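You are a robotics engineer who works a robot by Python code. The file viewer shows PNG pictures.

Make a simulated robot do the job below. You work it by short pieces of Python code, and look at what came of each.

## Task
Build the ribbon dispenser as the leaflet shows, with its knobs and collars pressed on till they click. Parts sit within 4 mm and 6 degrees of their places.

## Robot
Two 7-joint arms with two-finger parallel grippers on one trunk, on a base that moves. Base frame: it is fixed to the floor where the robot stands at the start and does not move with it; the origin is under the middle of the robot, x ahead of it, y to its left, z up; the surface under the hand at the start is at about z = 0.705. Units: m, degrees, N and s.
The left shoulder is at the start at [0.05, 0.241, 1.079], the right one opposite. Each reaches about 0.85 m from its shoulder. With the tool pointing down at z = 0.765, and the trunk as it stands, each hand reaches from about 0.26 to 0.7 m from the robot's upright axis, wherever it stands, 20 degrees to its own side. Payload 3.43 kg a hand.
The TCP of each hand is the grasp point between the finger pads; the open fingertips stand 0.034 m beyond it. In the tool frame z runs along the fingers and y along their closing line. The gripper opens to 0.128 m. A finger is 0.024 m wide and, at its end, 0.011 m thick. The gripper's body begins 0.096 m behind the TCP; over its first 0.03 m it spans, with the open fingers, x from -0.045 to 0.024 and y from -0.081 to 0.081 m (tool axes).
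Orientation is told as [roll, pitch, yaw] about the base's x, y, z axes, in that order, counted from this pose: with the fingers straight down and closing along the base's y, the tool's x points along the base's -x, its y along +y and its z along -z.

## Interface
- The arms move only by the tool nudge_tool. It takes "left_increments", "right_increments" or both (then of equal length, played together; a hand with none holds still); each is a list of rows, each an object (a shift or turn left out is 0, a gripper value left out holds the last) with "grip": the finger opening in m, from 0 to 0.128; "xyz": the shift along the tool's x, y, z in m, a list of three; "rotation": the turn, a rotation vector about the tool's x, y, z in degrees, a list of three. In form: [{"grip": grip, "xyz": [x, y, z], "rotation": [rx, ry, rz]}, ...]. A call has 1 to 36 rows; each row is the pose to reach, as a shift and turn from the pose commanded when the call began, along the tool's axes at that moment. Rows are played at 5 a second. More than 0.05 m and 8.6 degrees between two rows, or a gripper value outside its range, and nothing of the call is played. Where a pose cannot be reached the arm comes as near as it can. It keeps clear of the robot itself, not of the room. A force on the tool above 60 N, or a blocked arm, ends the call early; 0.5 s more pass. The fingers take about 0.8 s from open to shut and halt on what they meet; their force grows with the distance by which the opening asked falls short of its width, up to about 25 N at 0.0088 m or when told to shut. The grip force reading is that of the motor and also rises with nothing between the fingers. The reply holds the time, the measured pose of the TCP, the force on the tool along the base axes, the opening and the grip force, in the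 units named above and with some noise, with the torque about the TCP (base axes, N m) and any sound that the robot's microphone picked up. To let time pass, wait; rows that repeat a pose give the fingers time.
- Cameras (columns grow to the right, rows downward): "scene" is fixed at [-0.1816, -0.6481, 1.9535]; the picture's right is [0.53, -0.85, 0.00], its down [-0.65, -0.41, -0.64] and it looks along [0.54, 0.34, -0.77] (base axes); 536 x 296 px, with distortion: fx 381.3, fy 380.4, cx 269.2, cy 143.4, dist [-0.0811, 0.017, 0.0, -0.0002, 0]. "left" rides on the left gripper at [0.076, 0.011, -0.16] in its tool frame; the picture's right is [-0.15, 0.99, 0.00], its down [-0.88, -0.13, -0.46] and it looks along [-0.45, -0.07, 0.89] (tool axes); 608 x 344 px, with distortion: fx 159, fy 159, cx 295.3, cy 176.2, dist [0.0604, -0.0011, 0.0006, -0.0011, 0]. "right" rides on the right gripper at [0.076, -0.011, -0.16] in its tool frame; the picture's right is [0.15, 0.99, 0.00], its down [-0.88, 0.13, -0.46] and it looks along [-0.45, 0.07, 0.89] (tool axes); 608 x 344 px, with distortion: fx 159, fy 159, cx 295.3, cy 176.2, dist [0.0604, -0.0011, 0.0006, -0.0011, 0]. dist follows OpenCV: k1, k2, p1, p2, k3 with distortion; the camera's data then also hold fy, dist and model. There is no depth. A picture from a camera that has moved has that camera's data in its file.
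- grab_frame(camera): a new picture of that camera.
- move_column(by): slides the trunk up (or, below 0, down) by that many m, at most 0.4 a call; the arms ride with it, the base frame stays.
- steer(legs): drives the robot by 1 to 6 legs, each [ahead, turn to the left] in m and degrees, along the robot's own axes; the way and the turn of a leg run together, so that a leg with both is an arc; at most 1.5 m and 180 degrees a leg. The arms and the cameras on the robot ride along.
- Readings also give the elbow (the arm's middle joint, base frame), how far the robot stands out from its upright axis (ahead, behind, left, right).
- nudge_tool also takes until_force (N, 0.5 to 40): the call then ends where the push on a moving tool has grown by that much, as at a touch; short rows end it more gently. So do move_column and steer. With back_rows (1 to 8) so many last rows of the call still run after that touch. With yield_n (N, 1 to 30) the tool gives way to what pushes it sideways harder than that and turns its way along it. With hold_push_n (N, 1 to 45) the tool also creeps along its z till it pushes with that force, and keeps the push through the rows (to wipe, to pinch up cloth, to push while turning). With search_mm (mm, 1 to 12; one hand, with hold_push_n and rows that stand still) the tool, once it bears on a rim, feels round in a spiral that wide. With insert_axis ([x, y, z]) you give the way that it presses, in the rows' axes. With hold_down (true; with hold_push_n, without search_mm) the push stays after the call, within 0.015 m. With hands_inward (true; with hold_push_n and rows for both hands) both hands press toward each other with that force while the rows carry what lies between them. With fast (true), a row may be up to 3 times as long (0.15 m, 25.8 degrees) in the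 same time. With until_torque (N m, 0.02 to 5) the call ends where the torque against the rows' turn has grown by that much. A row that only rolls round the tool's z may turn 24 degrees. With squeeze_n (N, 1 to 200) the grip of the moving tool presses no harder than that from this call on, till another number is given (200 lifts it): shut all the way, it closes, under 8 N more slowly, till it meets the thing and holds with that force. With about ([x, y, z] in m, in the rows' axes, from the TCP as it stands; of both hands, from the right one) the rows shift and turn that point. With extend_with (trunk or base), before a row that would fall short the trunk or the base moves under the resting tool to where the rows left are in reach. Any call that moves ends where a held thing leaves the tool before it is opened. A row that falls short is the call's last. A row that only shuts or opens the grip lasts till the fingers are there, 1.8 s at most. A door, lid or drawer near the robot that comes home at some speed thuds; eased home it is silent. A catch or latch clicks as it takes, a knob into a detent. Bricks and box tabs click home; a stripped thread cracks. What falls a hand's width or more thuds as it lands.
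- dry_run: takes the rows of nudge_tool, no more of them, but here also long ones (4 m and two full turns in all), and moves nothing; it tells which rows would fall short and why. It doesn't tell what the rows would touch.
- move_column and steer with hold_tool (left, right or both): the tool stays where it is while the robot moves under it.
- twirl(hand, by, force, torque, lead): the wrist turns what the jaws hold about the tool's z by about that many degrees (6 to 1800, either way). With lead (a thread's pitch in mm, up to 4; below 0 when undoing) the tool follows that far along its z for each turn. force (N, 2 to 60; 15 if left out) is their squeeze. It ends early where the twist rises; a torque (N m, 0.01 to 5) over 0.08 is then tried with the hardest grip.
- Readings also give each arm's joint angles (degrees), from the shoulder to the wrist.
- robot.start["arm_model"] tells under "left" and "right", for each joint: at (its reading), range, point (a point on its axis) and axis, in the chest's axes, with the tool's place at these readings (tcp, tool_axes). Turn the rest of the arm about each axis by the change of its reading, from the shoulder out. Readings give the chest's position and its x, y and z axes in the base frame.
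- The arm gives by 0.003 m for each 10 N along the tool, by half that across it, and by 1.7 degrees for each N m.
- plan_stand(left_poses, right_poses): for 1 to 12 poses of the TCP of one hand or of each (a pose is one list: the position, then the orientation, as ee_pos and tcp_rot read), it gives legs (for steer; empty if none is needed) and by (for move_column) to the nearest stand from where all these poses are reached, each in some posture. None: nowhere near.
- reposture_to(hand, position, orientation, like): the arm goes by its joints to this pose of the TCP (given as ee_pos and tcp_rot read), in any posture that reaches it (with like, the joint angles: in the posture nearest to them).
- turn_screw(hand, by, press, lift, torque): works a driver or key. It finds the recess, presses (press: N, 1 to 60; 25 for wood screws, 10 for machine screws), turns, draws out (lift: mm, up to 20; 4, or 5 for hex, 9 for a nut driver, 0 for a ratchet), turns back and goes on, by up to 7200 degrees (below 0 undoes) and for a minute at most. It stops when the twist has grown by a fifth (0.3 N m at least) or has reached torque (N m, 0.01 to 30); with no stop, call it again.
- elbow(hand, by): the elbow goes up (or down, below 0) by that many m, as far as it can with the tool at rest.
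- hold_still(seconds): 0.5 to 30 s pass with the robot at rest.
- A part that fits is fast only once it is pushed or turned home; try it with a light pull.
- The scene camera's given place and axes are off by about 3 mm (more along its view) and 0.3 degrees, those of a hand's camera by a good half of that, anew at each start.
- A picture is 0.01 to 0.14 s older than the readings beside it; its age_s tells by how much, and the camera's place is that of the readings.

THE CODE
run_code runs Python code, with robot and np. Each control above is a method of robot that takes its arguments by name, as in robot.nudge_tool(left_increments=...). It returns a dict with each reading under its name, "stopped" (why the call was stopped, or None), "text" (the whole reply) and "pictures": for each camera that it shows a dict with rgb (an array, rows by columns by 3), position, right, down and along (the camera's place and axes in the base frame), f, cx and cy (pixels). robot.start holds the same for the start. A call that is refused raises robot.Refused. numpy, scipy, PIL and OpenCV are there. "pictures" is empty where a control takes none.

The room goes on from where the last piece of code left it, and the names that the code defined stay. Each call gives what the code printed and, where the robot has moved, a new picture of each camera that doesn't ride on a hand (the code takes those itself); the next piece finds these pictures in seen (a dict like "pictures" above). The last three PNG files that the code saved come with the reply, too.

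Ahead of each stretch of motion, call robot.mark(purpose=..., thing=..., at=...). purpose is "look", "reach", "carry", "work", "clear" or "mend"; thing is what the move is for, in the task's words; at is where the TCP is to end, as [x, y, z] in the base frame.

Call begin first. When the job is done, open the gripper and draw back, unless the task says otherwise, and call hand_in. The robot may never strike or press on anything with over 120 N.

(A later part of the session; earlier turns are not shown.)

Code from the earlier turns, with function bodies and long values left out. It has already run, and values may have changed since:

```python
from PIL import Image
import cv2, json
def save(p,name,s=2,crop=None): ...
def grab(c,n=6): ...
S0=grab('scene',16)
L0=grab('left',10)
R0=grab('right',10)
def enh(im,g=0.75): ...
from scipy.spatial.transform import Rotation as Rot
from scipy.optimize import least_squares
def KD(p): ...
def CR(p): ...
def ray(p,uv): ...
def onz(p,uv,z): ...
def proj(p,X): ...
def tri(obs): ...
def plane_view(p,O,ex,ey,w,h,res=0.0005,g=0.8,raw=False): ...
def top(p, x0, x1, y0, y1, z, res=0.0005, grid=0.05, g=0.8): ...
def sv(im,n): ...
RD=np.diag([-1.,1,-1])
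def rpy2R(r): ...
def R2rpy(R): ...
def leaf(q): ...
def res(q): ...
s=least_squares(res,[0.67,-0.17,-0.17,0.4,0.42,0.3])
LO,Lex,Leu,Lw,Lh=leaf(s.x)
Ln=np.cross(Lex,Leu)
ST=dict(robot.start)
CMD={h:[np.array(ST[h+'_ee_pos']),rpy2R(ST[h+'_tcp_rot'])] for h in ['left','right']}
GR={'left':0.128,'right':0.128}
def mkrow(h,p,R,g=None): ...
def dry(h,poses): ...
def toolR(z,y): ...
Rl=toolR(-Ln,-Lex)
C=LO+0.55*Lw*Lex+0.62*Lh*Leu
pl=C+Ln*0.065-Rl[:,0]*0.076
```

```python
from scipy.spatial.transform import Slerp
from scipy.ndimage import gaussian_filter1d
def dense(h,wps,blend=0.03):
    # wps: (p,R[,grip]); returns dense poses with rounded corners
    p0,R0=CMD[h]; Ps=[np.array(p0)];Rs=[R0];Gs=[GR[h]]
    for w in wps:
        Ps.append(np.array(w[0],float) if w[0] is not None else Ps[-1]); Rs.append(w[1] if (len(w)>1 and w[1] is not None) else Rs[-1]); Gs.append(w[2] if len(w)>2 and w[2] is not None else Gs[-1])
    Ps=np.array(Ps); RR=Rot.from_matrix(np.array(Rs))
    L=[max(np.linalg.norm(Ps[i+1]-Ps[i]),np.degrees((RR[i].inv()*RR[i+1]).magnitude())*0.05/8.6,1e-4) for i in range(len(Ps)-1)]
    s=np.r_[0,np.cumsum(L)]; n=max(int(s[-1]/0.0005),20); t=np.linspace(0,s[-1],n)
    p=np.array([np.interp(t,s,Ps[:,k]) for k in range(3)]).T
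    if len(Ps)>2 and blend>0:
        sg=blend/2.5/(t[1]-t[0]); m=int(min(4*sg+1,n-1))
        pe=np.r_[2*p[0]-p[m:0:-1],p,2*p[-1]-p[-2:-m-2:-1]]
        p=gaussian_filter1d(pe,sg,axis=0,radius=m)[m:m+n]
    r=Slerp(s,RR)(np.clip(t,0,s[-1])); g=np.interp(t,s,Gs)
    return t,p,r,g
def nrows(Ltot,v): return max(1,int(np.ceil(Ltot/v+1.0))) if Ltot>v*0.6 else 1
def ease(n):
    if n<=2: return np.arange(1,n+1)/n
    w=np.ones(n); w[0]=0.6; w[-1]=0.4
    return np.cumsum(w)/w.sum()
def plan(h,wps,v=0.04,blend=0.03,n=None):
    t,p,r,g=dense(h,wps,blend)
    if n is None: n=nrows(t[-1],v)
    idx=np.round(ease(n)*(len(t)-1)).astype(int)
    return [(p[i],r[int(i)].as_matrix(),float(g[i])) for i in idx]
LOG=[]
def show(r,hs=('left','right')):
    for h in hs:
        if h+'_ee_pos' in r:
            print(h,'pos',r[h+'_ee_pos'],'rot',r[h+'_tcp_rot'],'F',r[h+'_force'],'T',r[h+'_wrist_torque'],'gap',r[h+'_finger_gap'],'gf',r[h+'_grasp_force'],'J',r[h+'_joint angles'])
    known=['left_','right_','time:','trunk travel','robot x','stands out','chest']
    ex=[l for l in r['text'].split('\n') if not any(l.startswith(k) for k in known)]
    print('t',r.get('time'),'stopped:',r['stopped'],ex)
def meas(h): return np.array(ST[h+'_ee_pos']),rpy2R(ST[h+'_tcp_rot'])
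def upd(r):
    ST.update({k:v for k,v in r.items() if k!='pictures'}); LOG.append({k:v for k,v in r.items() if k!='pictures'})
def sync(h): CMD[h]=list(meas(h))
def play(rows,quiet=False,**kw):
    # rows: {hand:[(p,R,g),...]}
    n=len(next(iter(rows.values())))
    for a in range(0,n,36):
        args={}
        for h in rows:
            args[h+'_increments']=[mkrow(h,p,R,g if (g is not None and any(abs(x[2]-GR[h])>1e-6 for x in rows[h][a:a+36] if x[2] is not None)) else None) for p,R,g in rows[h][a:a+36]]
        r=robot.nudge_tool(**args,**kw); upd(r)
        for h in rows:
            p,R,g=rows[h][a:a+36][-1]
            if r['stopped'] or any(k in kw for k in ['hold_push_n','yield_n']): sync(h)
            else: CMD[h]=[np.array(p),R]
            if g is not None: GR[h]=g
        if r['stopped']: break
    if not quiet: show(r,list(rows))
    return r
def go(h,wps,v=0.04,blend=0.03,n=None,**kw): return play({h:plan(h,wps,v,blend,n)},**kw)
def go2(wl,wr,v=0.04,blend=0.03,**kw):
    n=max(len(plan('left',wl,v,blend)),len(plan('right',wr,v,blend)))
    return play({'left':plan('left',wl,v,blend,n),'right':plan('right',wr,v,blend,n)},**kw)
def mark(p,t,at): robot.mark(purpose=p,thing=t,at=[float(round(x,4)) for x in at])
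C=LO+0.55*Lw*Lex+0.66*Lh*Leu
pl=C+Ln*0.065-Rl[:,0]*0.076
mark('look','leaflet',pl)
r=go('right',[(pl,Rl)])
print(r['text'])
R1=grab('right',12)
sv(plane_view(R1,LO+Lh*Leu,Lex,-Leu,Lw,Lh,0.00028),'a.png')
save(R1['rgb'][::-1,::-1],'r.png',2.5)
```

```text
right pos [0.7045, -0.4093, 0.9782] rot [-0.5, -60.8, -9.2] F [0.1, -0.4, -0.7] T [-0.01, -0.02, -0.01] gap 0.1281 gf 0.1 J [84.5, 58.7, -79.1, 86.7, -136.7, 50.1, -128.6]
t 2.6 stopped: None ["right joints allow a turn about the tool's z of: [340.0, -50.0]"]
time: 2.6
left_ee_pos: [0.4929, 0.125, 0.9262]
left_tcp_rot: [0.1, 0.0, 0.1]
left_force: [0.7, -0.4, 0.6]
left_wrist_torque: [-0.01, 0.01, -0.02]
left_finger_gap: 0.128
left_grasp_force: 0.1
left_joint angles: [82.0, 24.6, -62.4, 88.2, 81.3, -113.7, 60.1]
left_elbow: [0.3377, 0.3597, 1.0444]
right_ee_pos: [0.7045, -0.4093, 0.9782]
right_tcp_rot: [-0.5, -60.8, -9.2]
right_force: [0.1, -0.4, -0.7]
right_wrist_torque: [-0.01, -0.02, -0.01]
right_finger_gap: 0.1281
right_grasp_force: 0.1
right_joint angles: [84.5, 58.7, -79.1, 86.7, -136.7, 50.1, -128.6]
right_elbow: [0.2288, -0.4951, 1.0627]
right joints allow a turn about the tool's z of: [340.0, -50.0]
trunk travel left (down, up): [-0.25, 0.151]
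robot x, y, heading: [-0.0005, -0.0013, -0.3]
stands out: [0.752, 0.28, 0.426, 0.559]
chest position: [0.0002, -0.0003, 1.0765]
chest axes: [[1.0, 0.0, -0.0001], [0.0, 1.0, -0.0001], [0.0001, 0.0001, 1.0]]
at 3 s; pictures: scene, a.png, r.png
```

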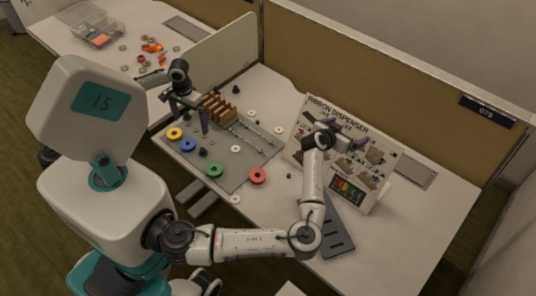

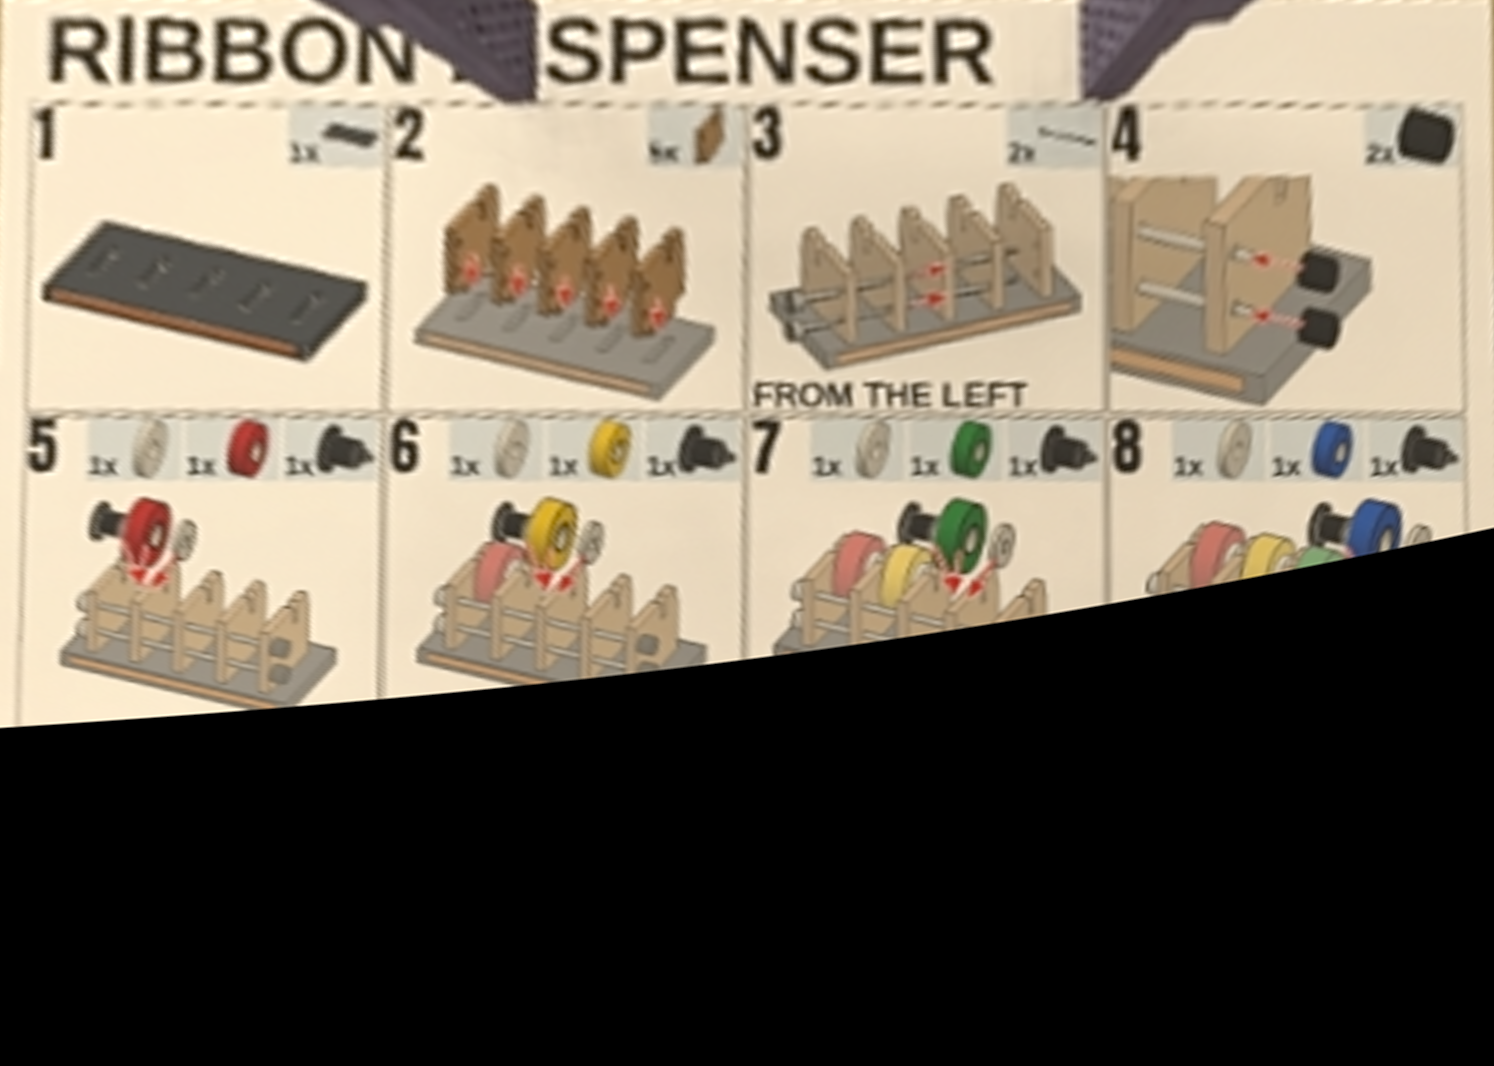

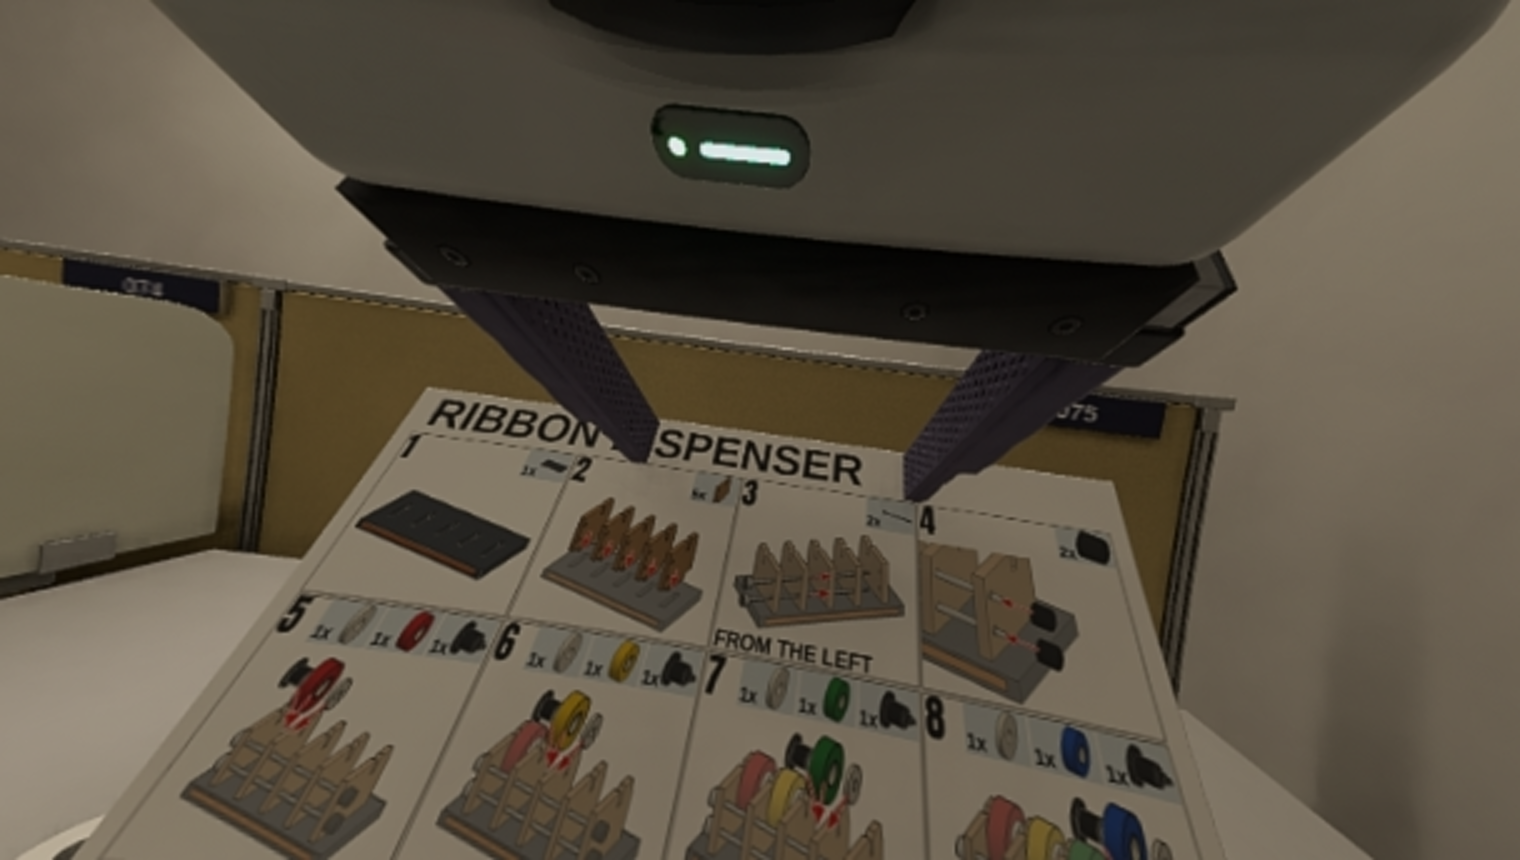

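```python
R1=grab('right',30)
def sharp(im,a=1.0,s=4):
    f=im.astype(np.float32); return np.clip(f+a*(f-cv2.GaussianBlur(f,(0,0),s)),0,255).astype(np.uint8)
sv(sharp(plane_view(R1,LO+(Lh-0.028)*Leu+0.105*Lex,Lex,-Leu,0.31,0.09,0.00017),1,6),'a.png')
sv(sharp(plane_view(R1,LO+(Lh-0.115)*Leu+0.0*Lex,Lex,-Leu,0.22,0.09,0.00013),1,8),'b.png')
S1=grab('scene',24)
save(sharp(enh(S1['fl'][75:210,145:300]),0.8,1),'s.png',9)
```

```text
at 3 s; pictures: a.png, b.png, s.png
```

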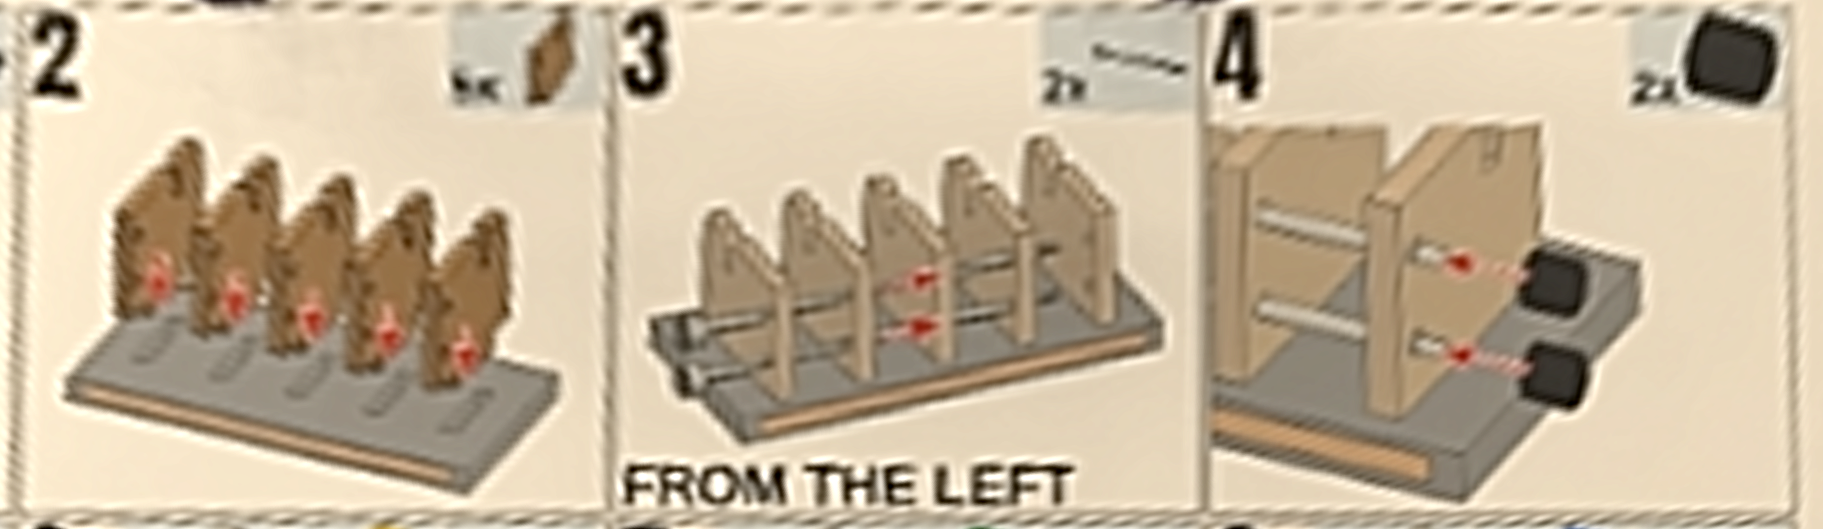

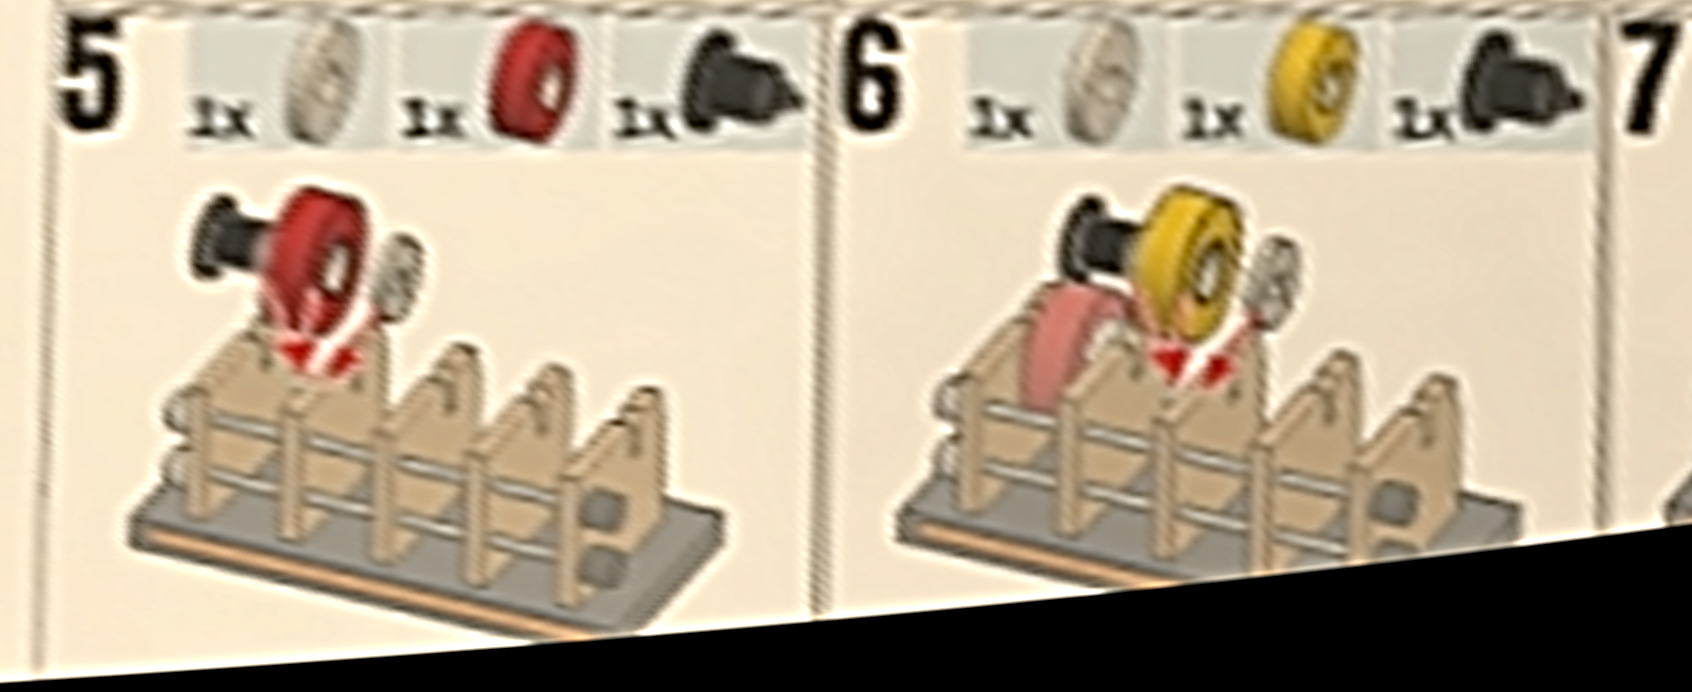

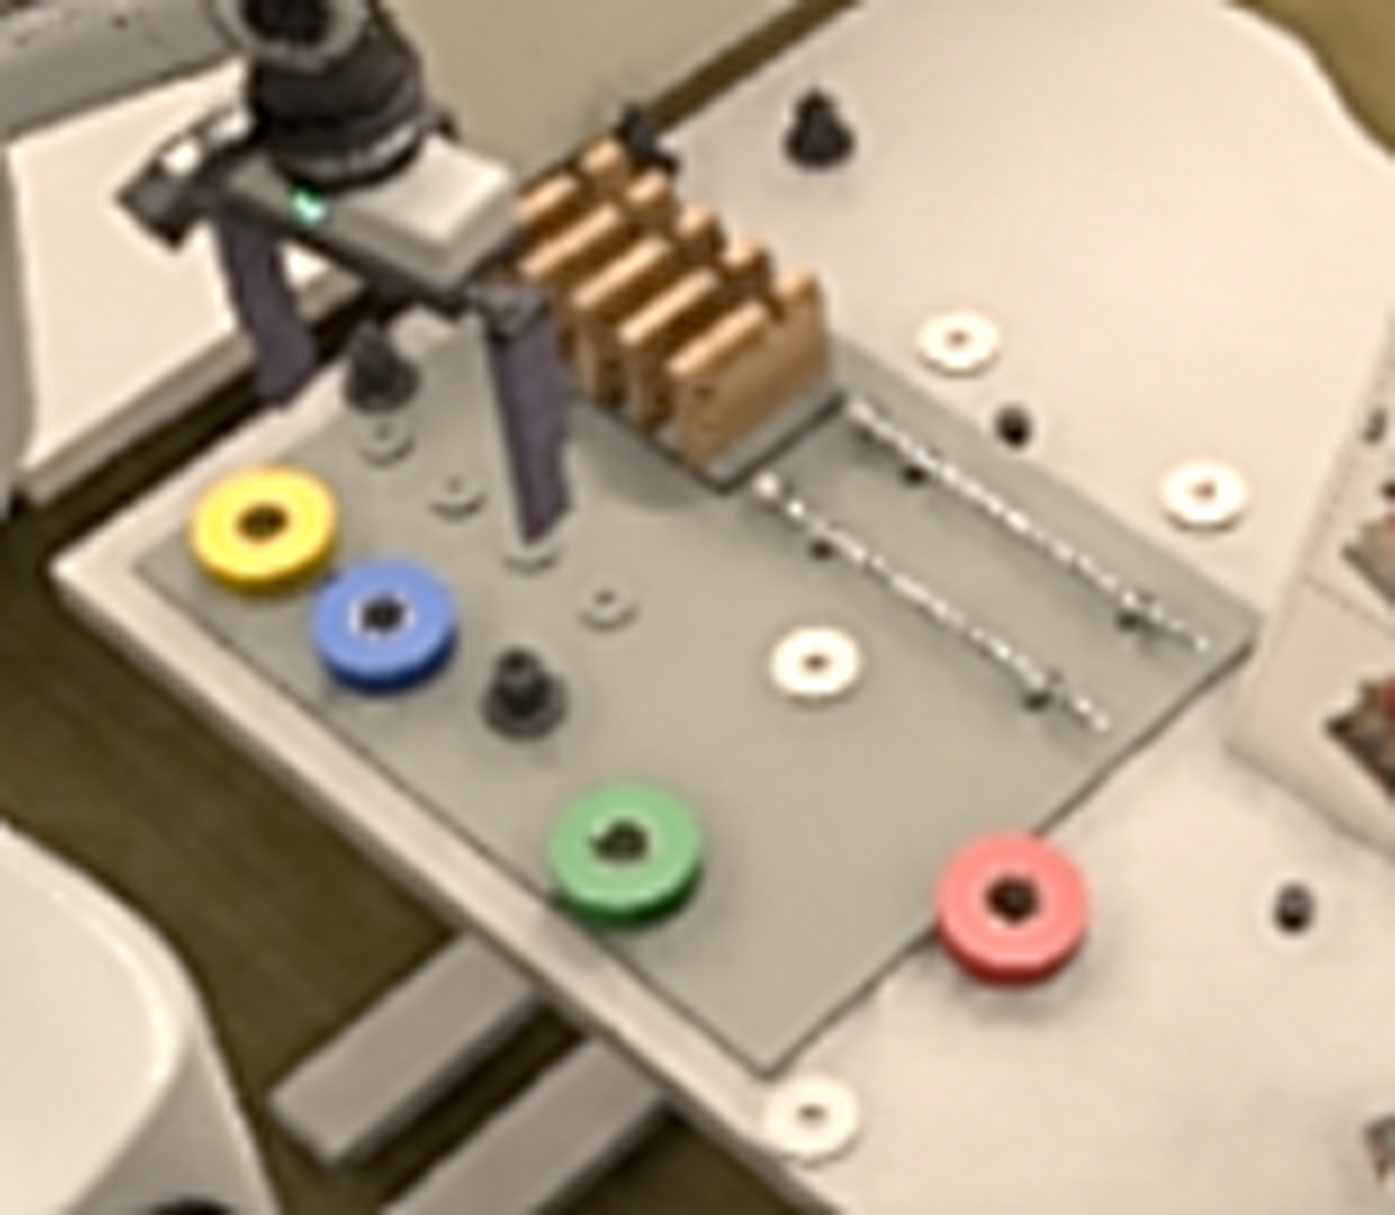

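```python
sv(top(S1,-0.5,1.2,-0.9,0.9,0.02,0.0015,0.1,0.5),'s.png')
a=top(R0,-0.2,1.0,-1.3,0.9,0.02,0.0015,0.1,0.5); sv(a,'r.png')
a=top(L0,-0.2,1.0,-1.3,0.9,0.02,0.0015,0.1,0.5); sv(a,'l.png')
```

```text
at 3 s; pictures: s.png, r.png, l.png
```

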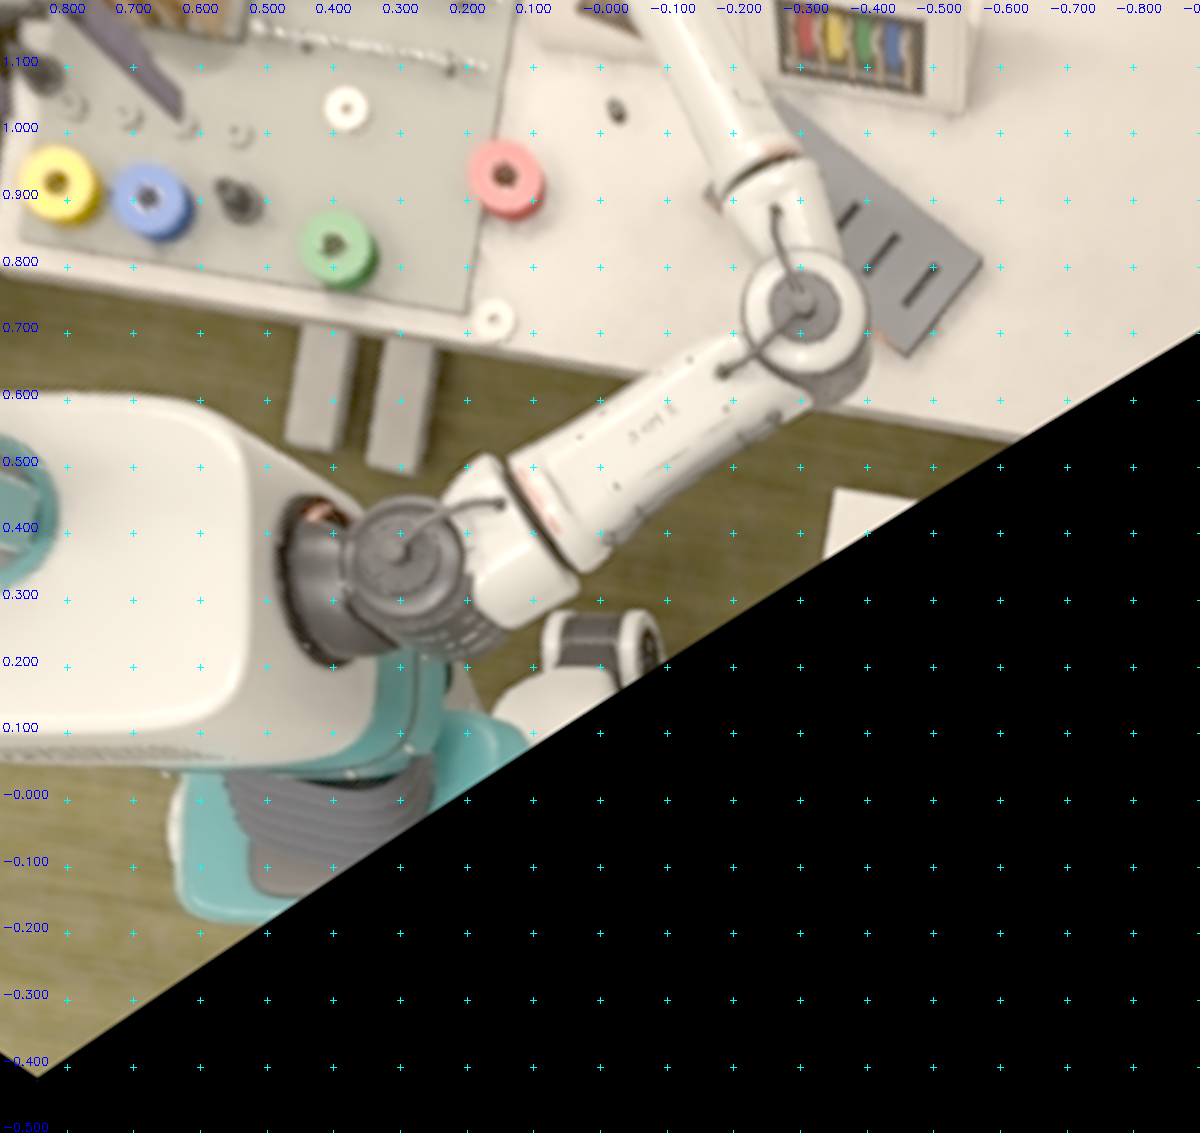

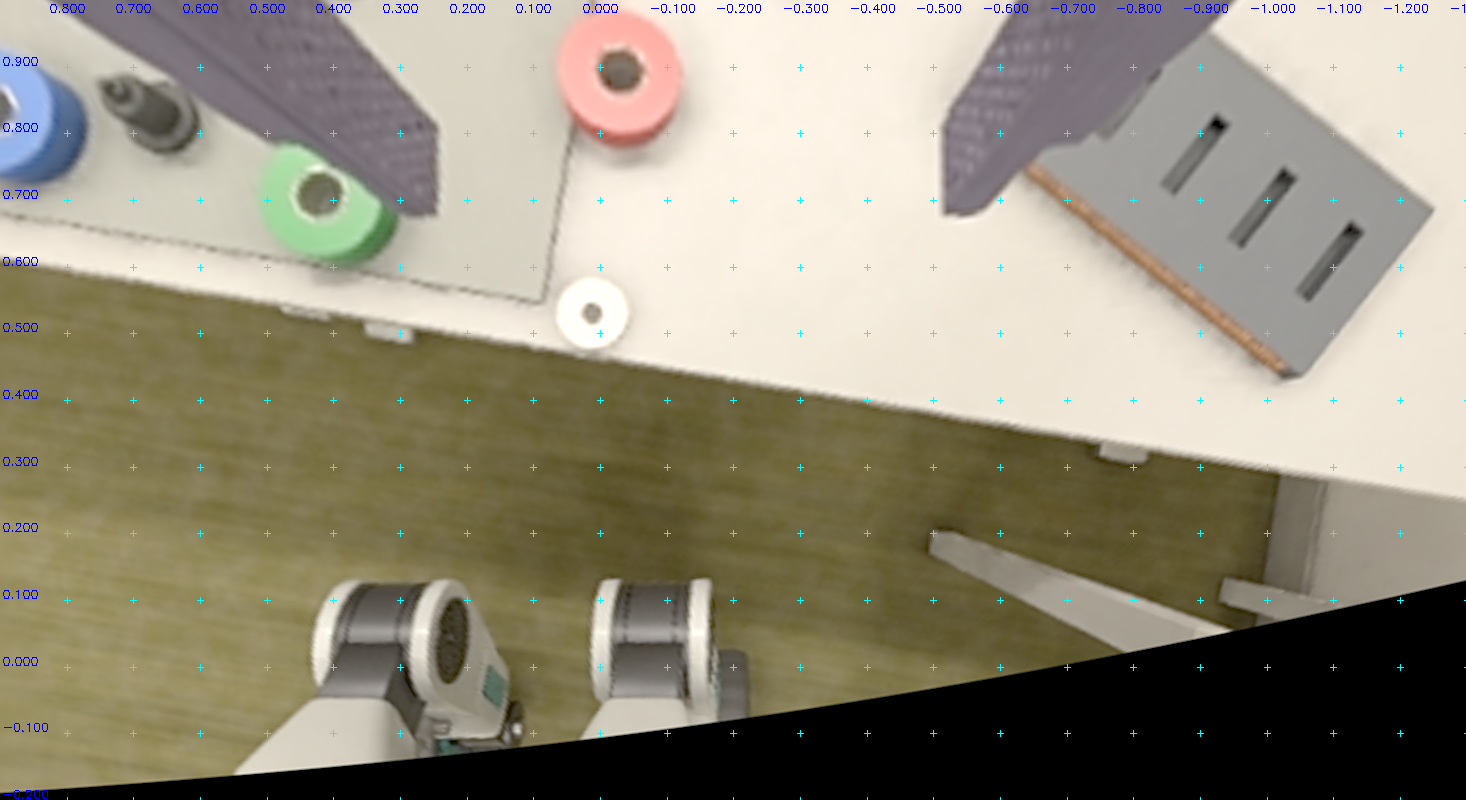

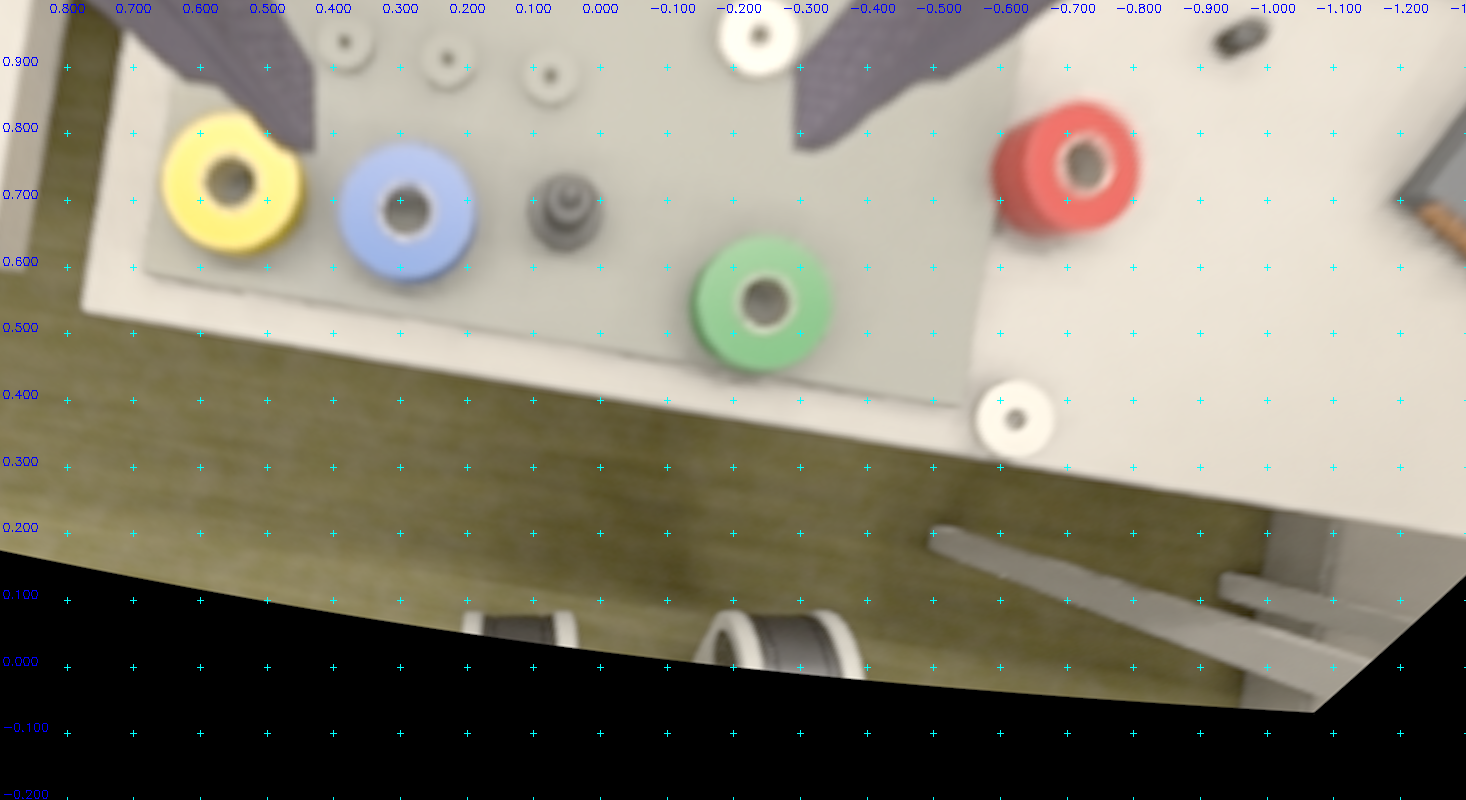

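```python
AM=robot.start['arm_model']
def rod_(a,t):
    K=np.array([[0,-a[2],a[1]],[a[2],0,-a[0]],[-a[1],a[0],0]]); return np.eye(3)+np.sin(t)*K+(1-np.cos(t))*K@K
for h in AM:
    AM[h]['ax']=np.array(AM[h]['axis']);AM[h]['ax']/=np.linalg.norm(AM[h]['ax'],axis=1,keepdims=True);AM[h]['pt']=np.array(AM[h]['point'])
def fk(h,q,jac=False):
    m=AM[h];R=np.eye(3);t=np.zeros(3);pts=[];axs=[]
    for i in range(7):
        a=m['ax'][i];p=m['pt'][i]; pts.append(R@p+t);axs.append(R@a)
        Ri=rod_(a,np.radians(q[i]-m['at'][i])); t=R@(p-Ri@p)+t; R=R@Ri
    P_=R@np.array(m['tcp'])+t; Rt=R@np.array(m['tool_axes']).T
    if jac:
        axs=np.array(axs);J=np.r_[np.cross(axs,P_-np.array(pts)).T,axs.T]; return P_,Rt,np.array(pts),J
    return P_,Rt,np.array(pts)
print(fk('right',ST['right_joint angles'])[0]+ST['chest position'],ST['right_ee_pos'])
p,_,pts=fk('left',ST['left_joint angles']);print(np.linalg.norm(pts[3]-pts[1]),np.linalg.norm(pts[5]-pts[3]))
def Rz(d): return rod_([0,0,1],np.radians(d))
def ik(h,p,R,stand,q0=None,it=60):
    # stand: x,y,heading,chest z
    Rc=Rz(stand[2]);c=np.array([stand[0],stand[1],stand[3]]);pl=Rc.T@(np.array(p)-c);Rl=Rc.T@R
    rg=np.array(AM[h]['range']);lo,hi=rg[:,0]+2,rg[:,1]-2
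    q=np.array(q0 if q0 is not None else AM[h]['at'],float)
    for k in range(it):
        P_,Rt,pts,J=fk(h,q,True)
        e=np.r_[pl-P_,0.2*Rot.from_matrix(Rl@Rt.T).as_rotvec()];J[3:]*=0.2
        if np.linalg.norm(e)<3e-4: break
        e=e*min(1,0.08/np.linalg.norm(e))
        w=np.ones(7)
        for _ in range(2):
            Jw=J*w; dq=np.degrees(w*(Jw.T@np.linalg.solve(Jw@Jw.T+1e-4*np.eye(6),e)))
            w=np.where(((q>=hi-1e-6)&(dq>0))|((q<=lo+1e-6)&(dq<0)),0,w)
        q=np.clip(q+dq,lo,hi)
    P_,Rt,pts=fk(h,q);err=np.linalg.norm(np.r_[pl-P_,0.2*Rot.from_matrix(Rl@Rt.T).as_rotvec()])
    return q,err,pts@Rc.T+c
def sp(u,v): return np.array([u,v])/9+[145,75]-0.444
def tv(p,u,v,x1,y1,res): return proj(p,[x1-v*res,y1-u*res,0.705])
Lp=lambda u,v: tv(L0,u,v,0.75,0.4,0.0006); Rp=lambda u,v: tv(R0,u,v,0.75,0.3,0.0007)
for n,o in dict(red=[(S1,sp(1012,900)),(L0,Lp(954,356)),(R0,Rp(631,300))],green=[(S1,sp(623,843)),(L0,Lp(668,477)),(R0,Rp(381,403))],
  blue=[(S1,sp(382,615)),(L0,Lp(348,395)),(R0,Rp(107,333))],yellow=[(S1,sp(264,519)),(L0,Lp(190,369))],
  col1=[(S1,sp(815,661)),(L0,Lp(664,238)),(R0,Rp(401,204))],col2=[(S1,sp(811,1113)),(L0,Lp(893,581)),(R0,Rp(608,502))],
  spin1=[(S1,sp(520,655)),(L0,Lp(493,384)),(R0,Rp(210,316))],stand=[(S1,sp(605,600)),(L0,Lp(477,274))],
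  head=[(S1,sp(765,484)),(L0,Lp(535,104))],knob=[(S1,sp(1293,908)),(L0,Lp(1095,240)),(R0,Rp(781,208))],
  matc=[(S1,sp(765,1072)),(L0,Lp(842,570)),(R0,Rp(568,492))]).items(): print(n,*tri(o))
print('div top',onz(S1,[sp(678,365),sp(762,312),sp(810,272),sp(590,150)],0.79))
print('spindles',onz(S1,[sp(815,92),sp(632,105),sp(372,322)],0.755))
print('collars',onz(S1,[sp(957,338),sp(1204,488)],0.711),onz(S1,sp(1013,425),0.714))
```

```text
[ 0.7047 -0.4102  0.9788] [0.7045, -0.4093, 0.9782]
0.31065245190257346 0.3007296224548551
red [ 0.5255 -0.1477  0.7338] [array([-0. , -0.4]), array([ 0.2, -0.8]), array([-0.5,  0.1])]
green [0.4573 0.0122 0.7386] [array([-0.1, -0.4]), array([ 0.1, -1.3]), array([-0.9,  0.3])]
blue [0.5011 0.1862 0.741 ] [array([-0.1, -0.5]), array([ 0. , -1.3]), array([-1.1,  0.2])]
yellow [0.5192 0.2746 0.7351] [array([ 0.2, -0. ]), array([ 0.2, -0.3])]
col1 [0.5961 0.0086 0.7231] [array([-0.1, -0.3]), array([ 0. , -0.7]), array([-0.4,  0.2])]
col2 [ 0.3992 -0.1286  0.7134] [array([-0. , -0.2]), array([-0.1, -1.5]), array([-0.7,  0.8])]
spin1 [0.5053 0.108  0.7556] [array([-0.6, -0.2]), array([-0.3, -0.3]), array([-1.1,  0.3])]
stand [0.5771 0.1151 0.7194] [array([ 0.3, -0.4]), array([ 0.1, -0.8])]
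head [0.6635 0.0839 0.7375] [array([ 0.1, -0.2]), array([-0. , -0.3])]
knob [ 0.5997 -0.2469  0.7131] [array([ 0.1, -0.4]), array([ 0.2, -0.8]), array([-0.3,  0.2])]
matc [ 0.406  -0.1     0.7118] [array([ 0.1, -0.1]), array([-0.1, -1.2]), array([-0.4,  0.6])]
div top [[0.6659 0.1318 0.79  ]
 [0.7158 0.119  0.79  ]
 [0.7503 0.1154 0.79  ]
 [0.7633 0.2603 0.79  ]]
spindles [[0.8901 0.2149 0.755 ]
 [0.831  0.2905 0.755 ]
 [0.6349 0.3018 0.755 ]]
collars [[ 0.8141  0.076   0.711 ]
 [ 0.7928 -0.0836  0.711 ]] [0.7762 0.0169 0.714 ]
at 3 s; pictures: none, as the robot has not moved
```

```python
St=lambda u,v: proj(S0,[1.0-v*0.0008,0.4-u*0.0008,0.705])
print('BL',*tri([(S0,St(1003,480)),(L0,Lp(1388,218))]))
print('BR',*tri([(S0,St(1250,678)),(R0,Rp(1309,416))]))
print('FR',*tri([(S0,St(1157,790)),(R0,Rp(1197,555))]))
print('slot5',*tri([(S0,St(1174,708)),(R0,Rp(1222,459))]))
print('slot4',*tri([(S0,St(1127,671)),(R0,Rp(1166,415))]))
print('slot3',*tri([(S0,St(1080,634)),(R0,Rp(1110,371))]))
print('screen', onz(S1,[[258,61],[215,88]],0.705))
def ypr(yaw,tilt=0,roll=0):
    # tool down, yawed, pitched about its closing line (tilt>0: fingers point ahead)
    return Rz(yaw)@rod_([0,1,0],np.radians(-tilt))@RD@Rz(roll)
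Cb=np.array([0.485,-0.452,0.72]);yb=-39.
fb=Rz(yb)@[1,0,0];rb=Rz(yb)@[0,-1,0];UP=np.array([0,0,1.])
LP={'div1':([0.70,0.125,0.80],ypr(-9.5)),'div5':([0.725,0.265,0.80],ypr(-9.5)),'div5up':([0.725,0.265,0.88],ypr(-9.5)),
 'slot5':(Cb+0.094*rb+0.08*UP,ypr(yb)),'slot5up':(Cb+0.094*rb+0.16*UP,ypr(yb)),'slot1':(Cb-0.094*rb+0.08*UP,ypr(yb)),
 'rod':([0.73,0.07,0.76],ypr(-99.5)),'rodin':(Cb-0.3*rb-0.03*fb+0.045*UP,ypr(yb-90)),'rodin2':(Cb-0.12*rb-0.03*fb+0.045*UP,ypr(yb-90)),
 'spin4':([0.89,0.215,0.76],ypr(-9.5,15)),'spin3':([0.83,0.29,0.76],ypr(-9.5,15)),'spin2':([0.635,0.30,0.76],ypr(-40)),'spin1':([0.505,0.108,0.76],ypr(-40)),
 'stand':([0.577,0.115,0.76],ypr(-40)),'green':([0.457,0.012,0.745],ypr(-40)),'red':([0.525,-0.148,0.745],ypr(-40)),'col2':([0.40,-0.129,0.745],ypr(-40)),'yellow':([0.52,0.275,0.745],ypr(-40))}
RP={'knob1':([0.59,-0.247,0.735],ypr(10,45)),'knob2':([0.765,0.01,0.735],ypr(25,45)),'knobon':(Cb+0.135*rb-0.03*fb+0.04*UP,ypr(yb-90,-45)),'knobon_f':(Cb+0.135*rb-0.03*fb+0.04*UP,ypr(yb+90,45)),
 'assy':([0.565,0.105,0.745],ypr(40,45)),'bay1':(Cb-0.06*rb+0.02*fb+0.08*UP,ypr(yb-90,-45)),'bay4':(Cb+0.08*rb+0.02*fb+0.08*UP,ypr(yb-90,-45)),
 'green':([0.457,0.012,0.745],ypr(0)),'col2':([0.40,-0.129,0.745],ypr(0)),'stand':([0.577,0.115,0.76],ypr(0))}
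def test(stand):
    print('stand',stand)
    for h,D in (('left',LP),('right',RP)):
        for n,(p,R) in D.items():
            q,e,pts=ik(h,p,R,stand); print('  ',h,n,'ERR %.3f'%e if e>0.001 else 'ok',np.round(q),'elbow',np.round(pts[3],2))
test([0.15,-0.12,-38,1.078])
```

```text
BL [ 0.6077 -0.4056  0.722 ] [array([ 0.3, -0.5]), array([ 0. , -0.9])]
BR [ 0.4518 -0.6009  0.7204] [array([ 0.3, -0.4]), array([ 0.2, -0.7])]
FR [ 0.3605 -0.5269  0.7203] [array([-0.2,  0.1]), array([-0.1,  0.3])]
slot5 [ 0.4241 -0.5408  0.7237] [array([-0.1,  0.1]), array([-0. ,  0.1])]
slot4 [ 0.4537 -0.5037  0.723 ] [array([-0.,  0.]), array([-0. ,  0.1])]
slot3 [ 0.4834 -0.4665  0.7223] [array([-0.,  0.]), array([-0.,  0.])]
screen [[1.1519 0.2586 0.705 ]
 [0.8635 0.3207 0.705 ]]
stand [0.15, -0.12, -38, 1.078]
   left div1 ok [ 48. 108. -66. 112.  95. -70.  35.] elbow [0.48 0.31 1.13]
   left div5 ok [ 54. 114. -79.  93. 104. -68.   6.] elbow [0.45 0.32 1.14]
   left div5up ok [ 63. 116. -70.  93. 102. -85.   7.] elbow [0.43 0.33 1.14]
   left slot5 ok [ 77. -20. -76.  49.  68. -95.  65.] elbow [ 0.48 -0.23  1.02]
   left slot5up ok [  85.  -21.  -72.   49.   73. -102.   66.] elbow [ 0.48 -0.23  1.06]
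   left slot1 ok [  71.   15.  -72.   88.   70. -101.   66.] elbow [ 0.6  -0.09  0.98]
   left rod ok [ 48.  93. -65. 105.  88. -73. -49.] elbow [0.53 0.28 1.08]
   left rodin ok [ 64.  51. -71. 106.  74. -93. -39.] elbow [0.63 0.1  0.99]
   left rodin2 ok [ 69.  23. -78.  97.  72. -95. -20.] elbow [ 0.62 -0.05  0.98]
   left spin4 ok [ 49.  90. -68.  66.  96. -58.   4.] elbow [0.54 0.27 1.07]
   left spin3 ok [ 53. 103. -83.  74. 109. -50.  -5.] elbow [0.5  0.31 1.11]
   left spin2 ok [ 55. 126. -94. 105. 104. -53. -28.] elbow [0.39 0.33 1.17]
   left spin1 ERR 0.026 [ 44. 122. -86. 142.  82. -51.  20.] elbow [0.42 0.32 1.19]
   left stand ok [ 40. 119. -77. 136.  82. -52.  21.] elbow [0.45 0.31 1.18]
   left green ERR 0.056 [ 51.  90. -84. 142.  75. -72.  51.] elbow [0.54 0.27 1.07]
   left red ok [ 51.  56. -69. 133.  66. -95.  70.] elbow [0.61 0.14 0.96]
   left col2 ERR 0.022 [  49.   40.  -80.  142.   62. -105.   95.] elbow [0.6  0.07 0.92]
   left yellow ok [  52.  139. -106.  126.   92.  -40.  -21.] elbow [0.33 0.32 1.21]
   right knob1 ok [  61.    6.  -95.   99. -157.   59. -121.] elbow [ 0.25 -0.52  0.93]
   right knob2 ERR 0.313 [  51.  -21.  -81.   45. -153.   55. -146.] elbow [ 0.3  -0.38  0.9 ]
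   right knobon ok [ 48.  62. -63.  99. -68.  60. -70.] elbow [-0.02 -0.63  0.98]
   right knobon_f ERR 0.490 [ 168.   65. -145.  133. -112.    4. -170.] elbow [-0.09 -0.59  1.21]
   right assy ERR 0.090 [  33.  -21.  -95.   81. -162.   53. -150.] elbow [ 0.24 -0.33  0.84]
   right bay1 ok [ 59.  32. -66.  91. -87.  61. -43.] elbow [ 0.14 -0.6   0.94]
   right bay4 ok [ 56.  50. -62.  92. -73.  66. -60.] elbow [ 0.05 -0.63  0.97]
   right green ERR 0.170 [  36.  -21.  -86.   89. -137.  113.  -95.] elbow [ 0.25 -0.34  0.85]
   right col2 ok [  70.  -17.  -97.   99. -109.   92. -101.] elbow [ 0.32 -0.42  0.98]
   right stand ERR 0.477 [  53.  -21.  -91.   55. -113.  104.  -62.] elbow [ 0.3  -0.38  0.91]
at 3 s; pictures: none, as the robot has not moved
```

```python
p1=np.array([0.565,-0.33,0.85]);Rm=ypr(-12,28)
p2=np.array([0.40,-0.22,0.93]);
dry('right',[(p1,Rm),(p2,ypr(0))])
mark('clear','leaflet',p1)
r=go('right',[([0.62,-0.37,0.92],ypr(-11,45)),(p1,Rm)])
R2=grab('right',20)
sv(sharp(plane_view(R2,LO+(Lh-0.115)*Leu,Lex,-Leu,Lw,0.185,0.00025),0.8,6),'a.png')
save(enh(R2['fl'][::-1,::-1]),'r.png',2.5)
u,v=proj(R2,[0.6,-0.247,0.713]).astype(int);print(u,v)
save(enh(R2['fl'][max(v-25,0):v+25,u-25:u+25][::-1,::-1],0.45),'b.png',14)
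```

```text
every row is in reach
right pos [0.5646, -0.3311, 0.8492] rot [-0.2, -28.3, -12.0] F [-1.4, 0.0, 0.2] T [-0.01, 0.01, 0.01] gap 0.1281 gf 0.1 J [80.8, 59.3, -81.6, 102.8, -118.2, 75.8, -122.1]
t 4.6 stopped: None ["right joints allow a turn about the tool's z of: [330.0, -50.0]"]
352 120
at 5 s; pictures: scene, a.png, r.png, b.png
```

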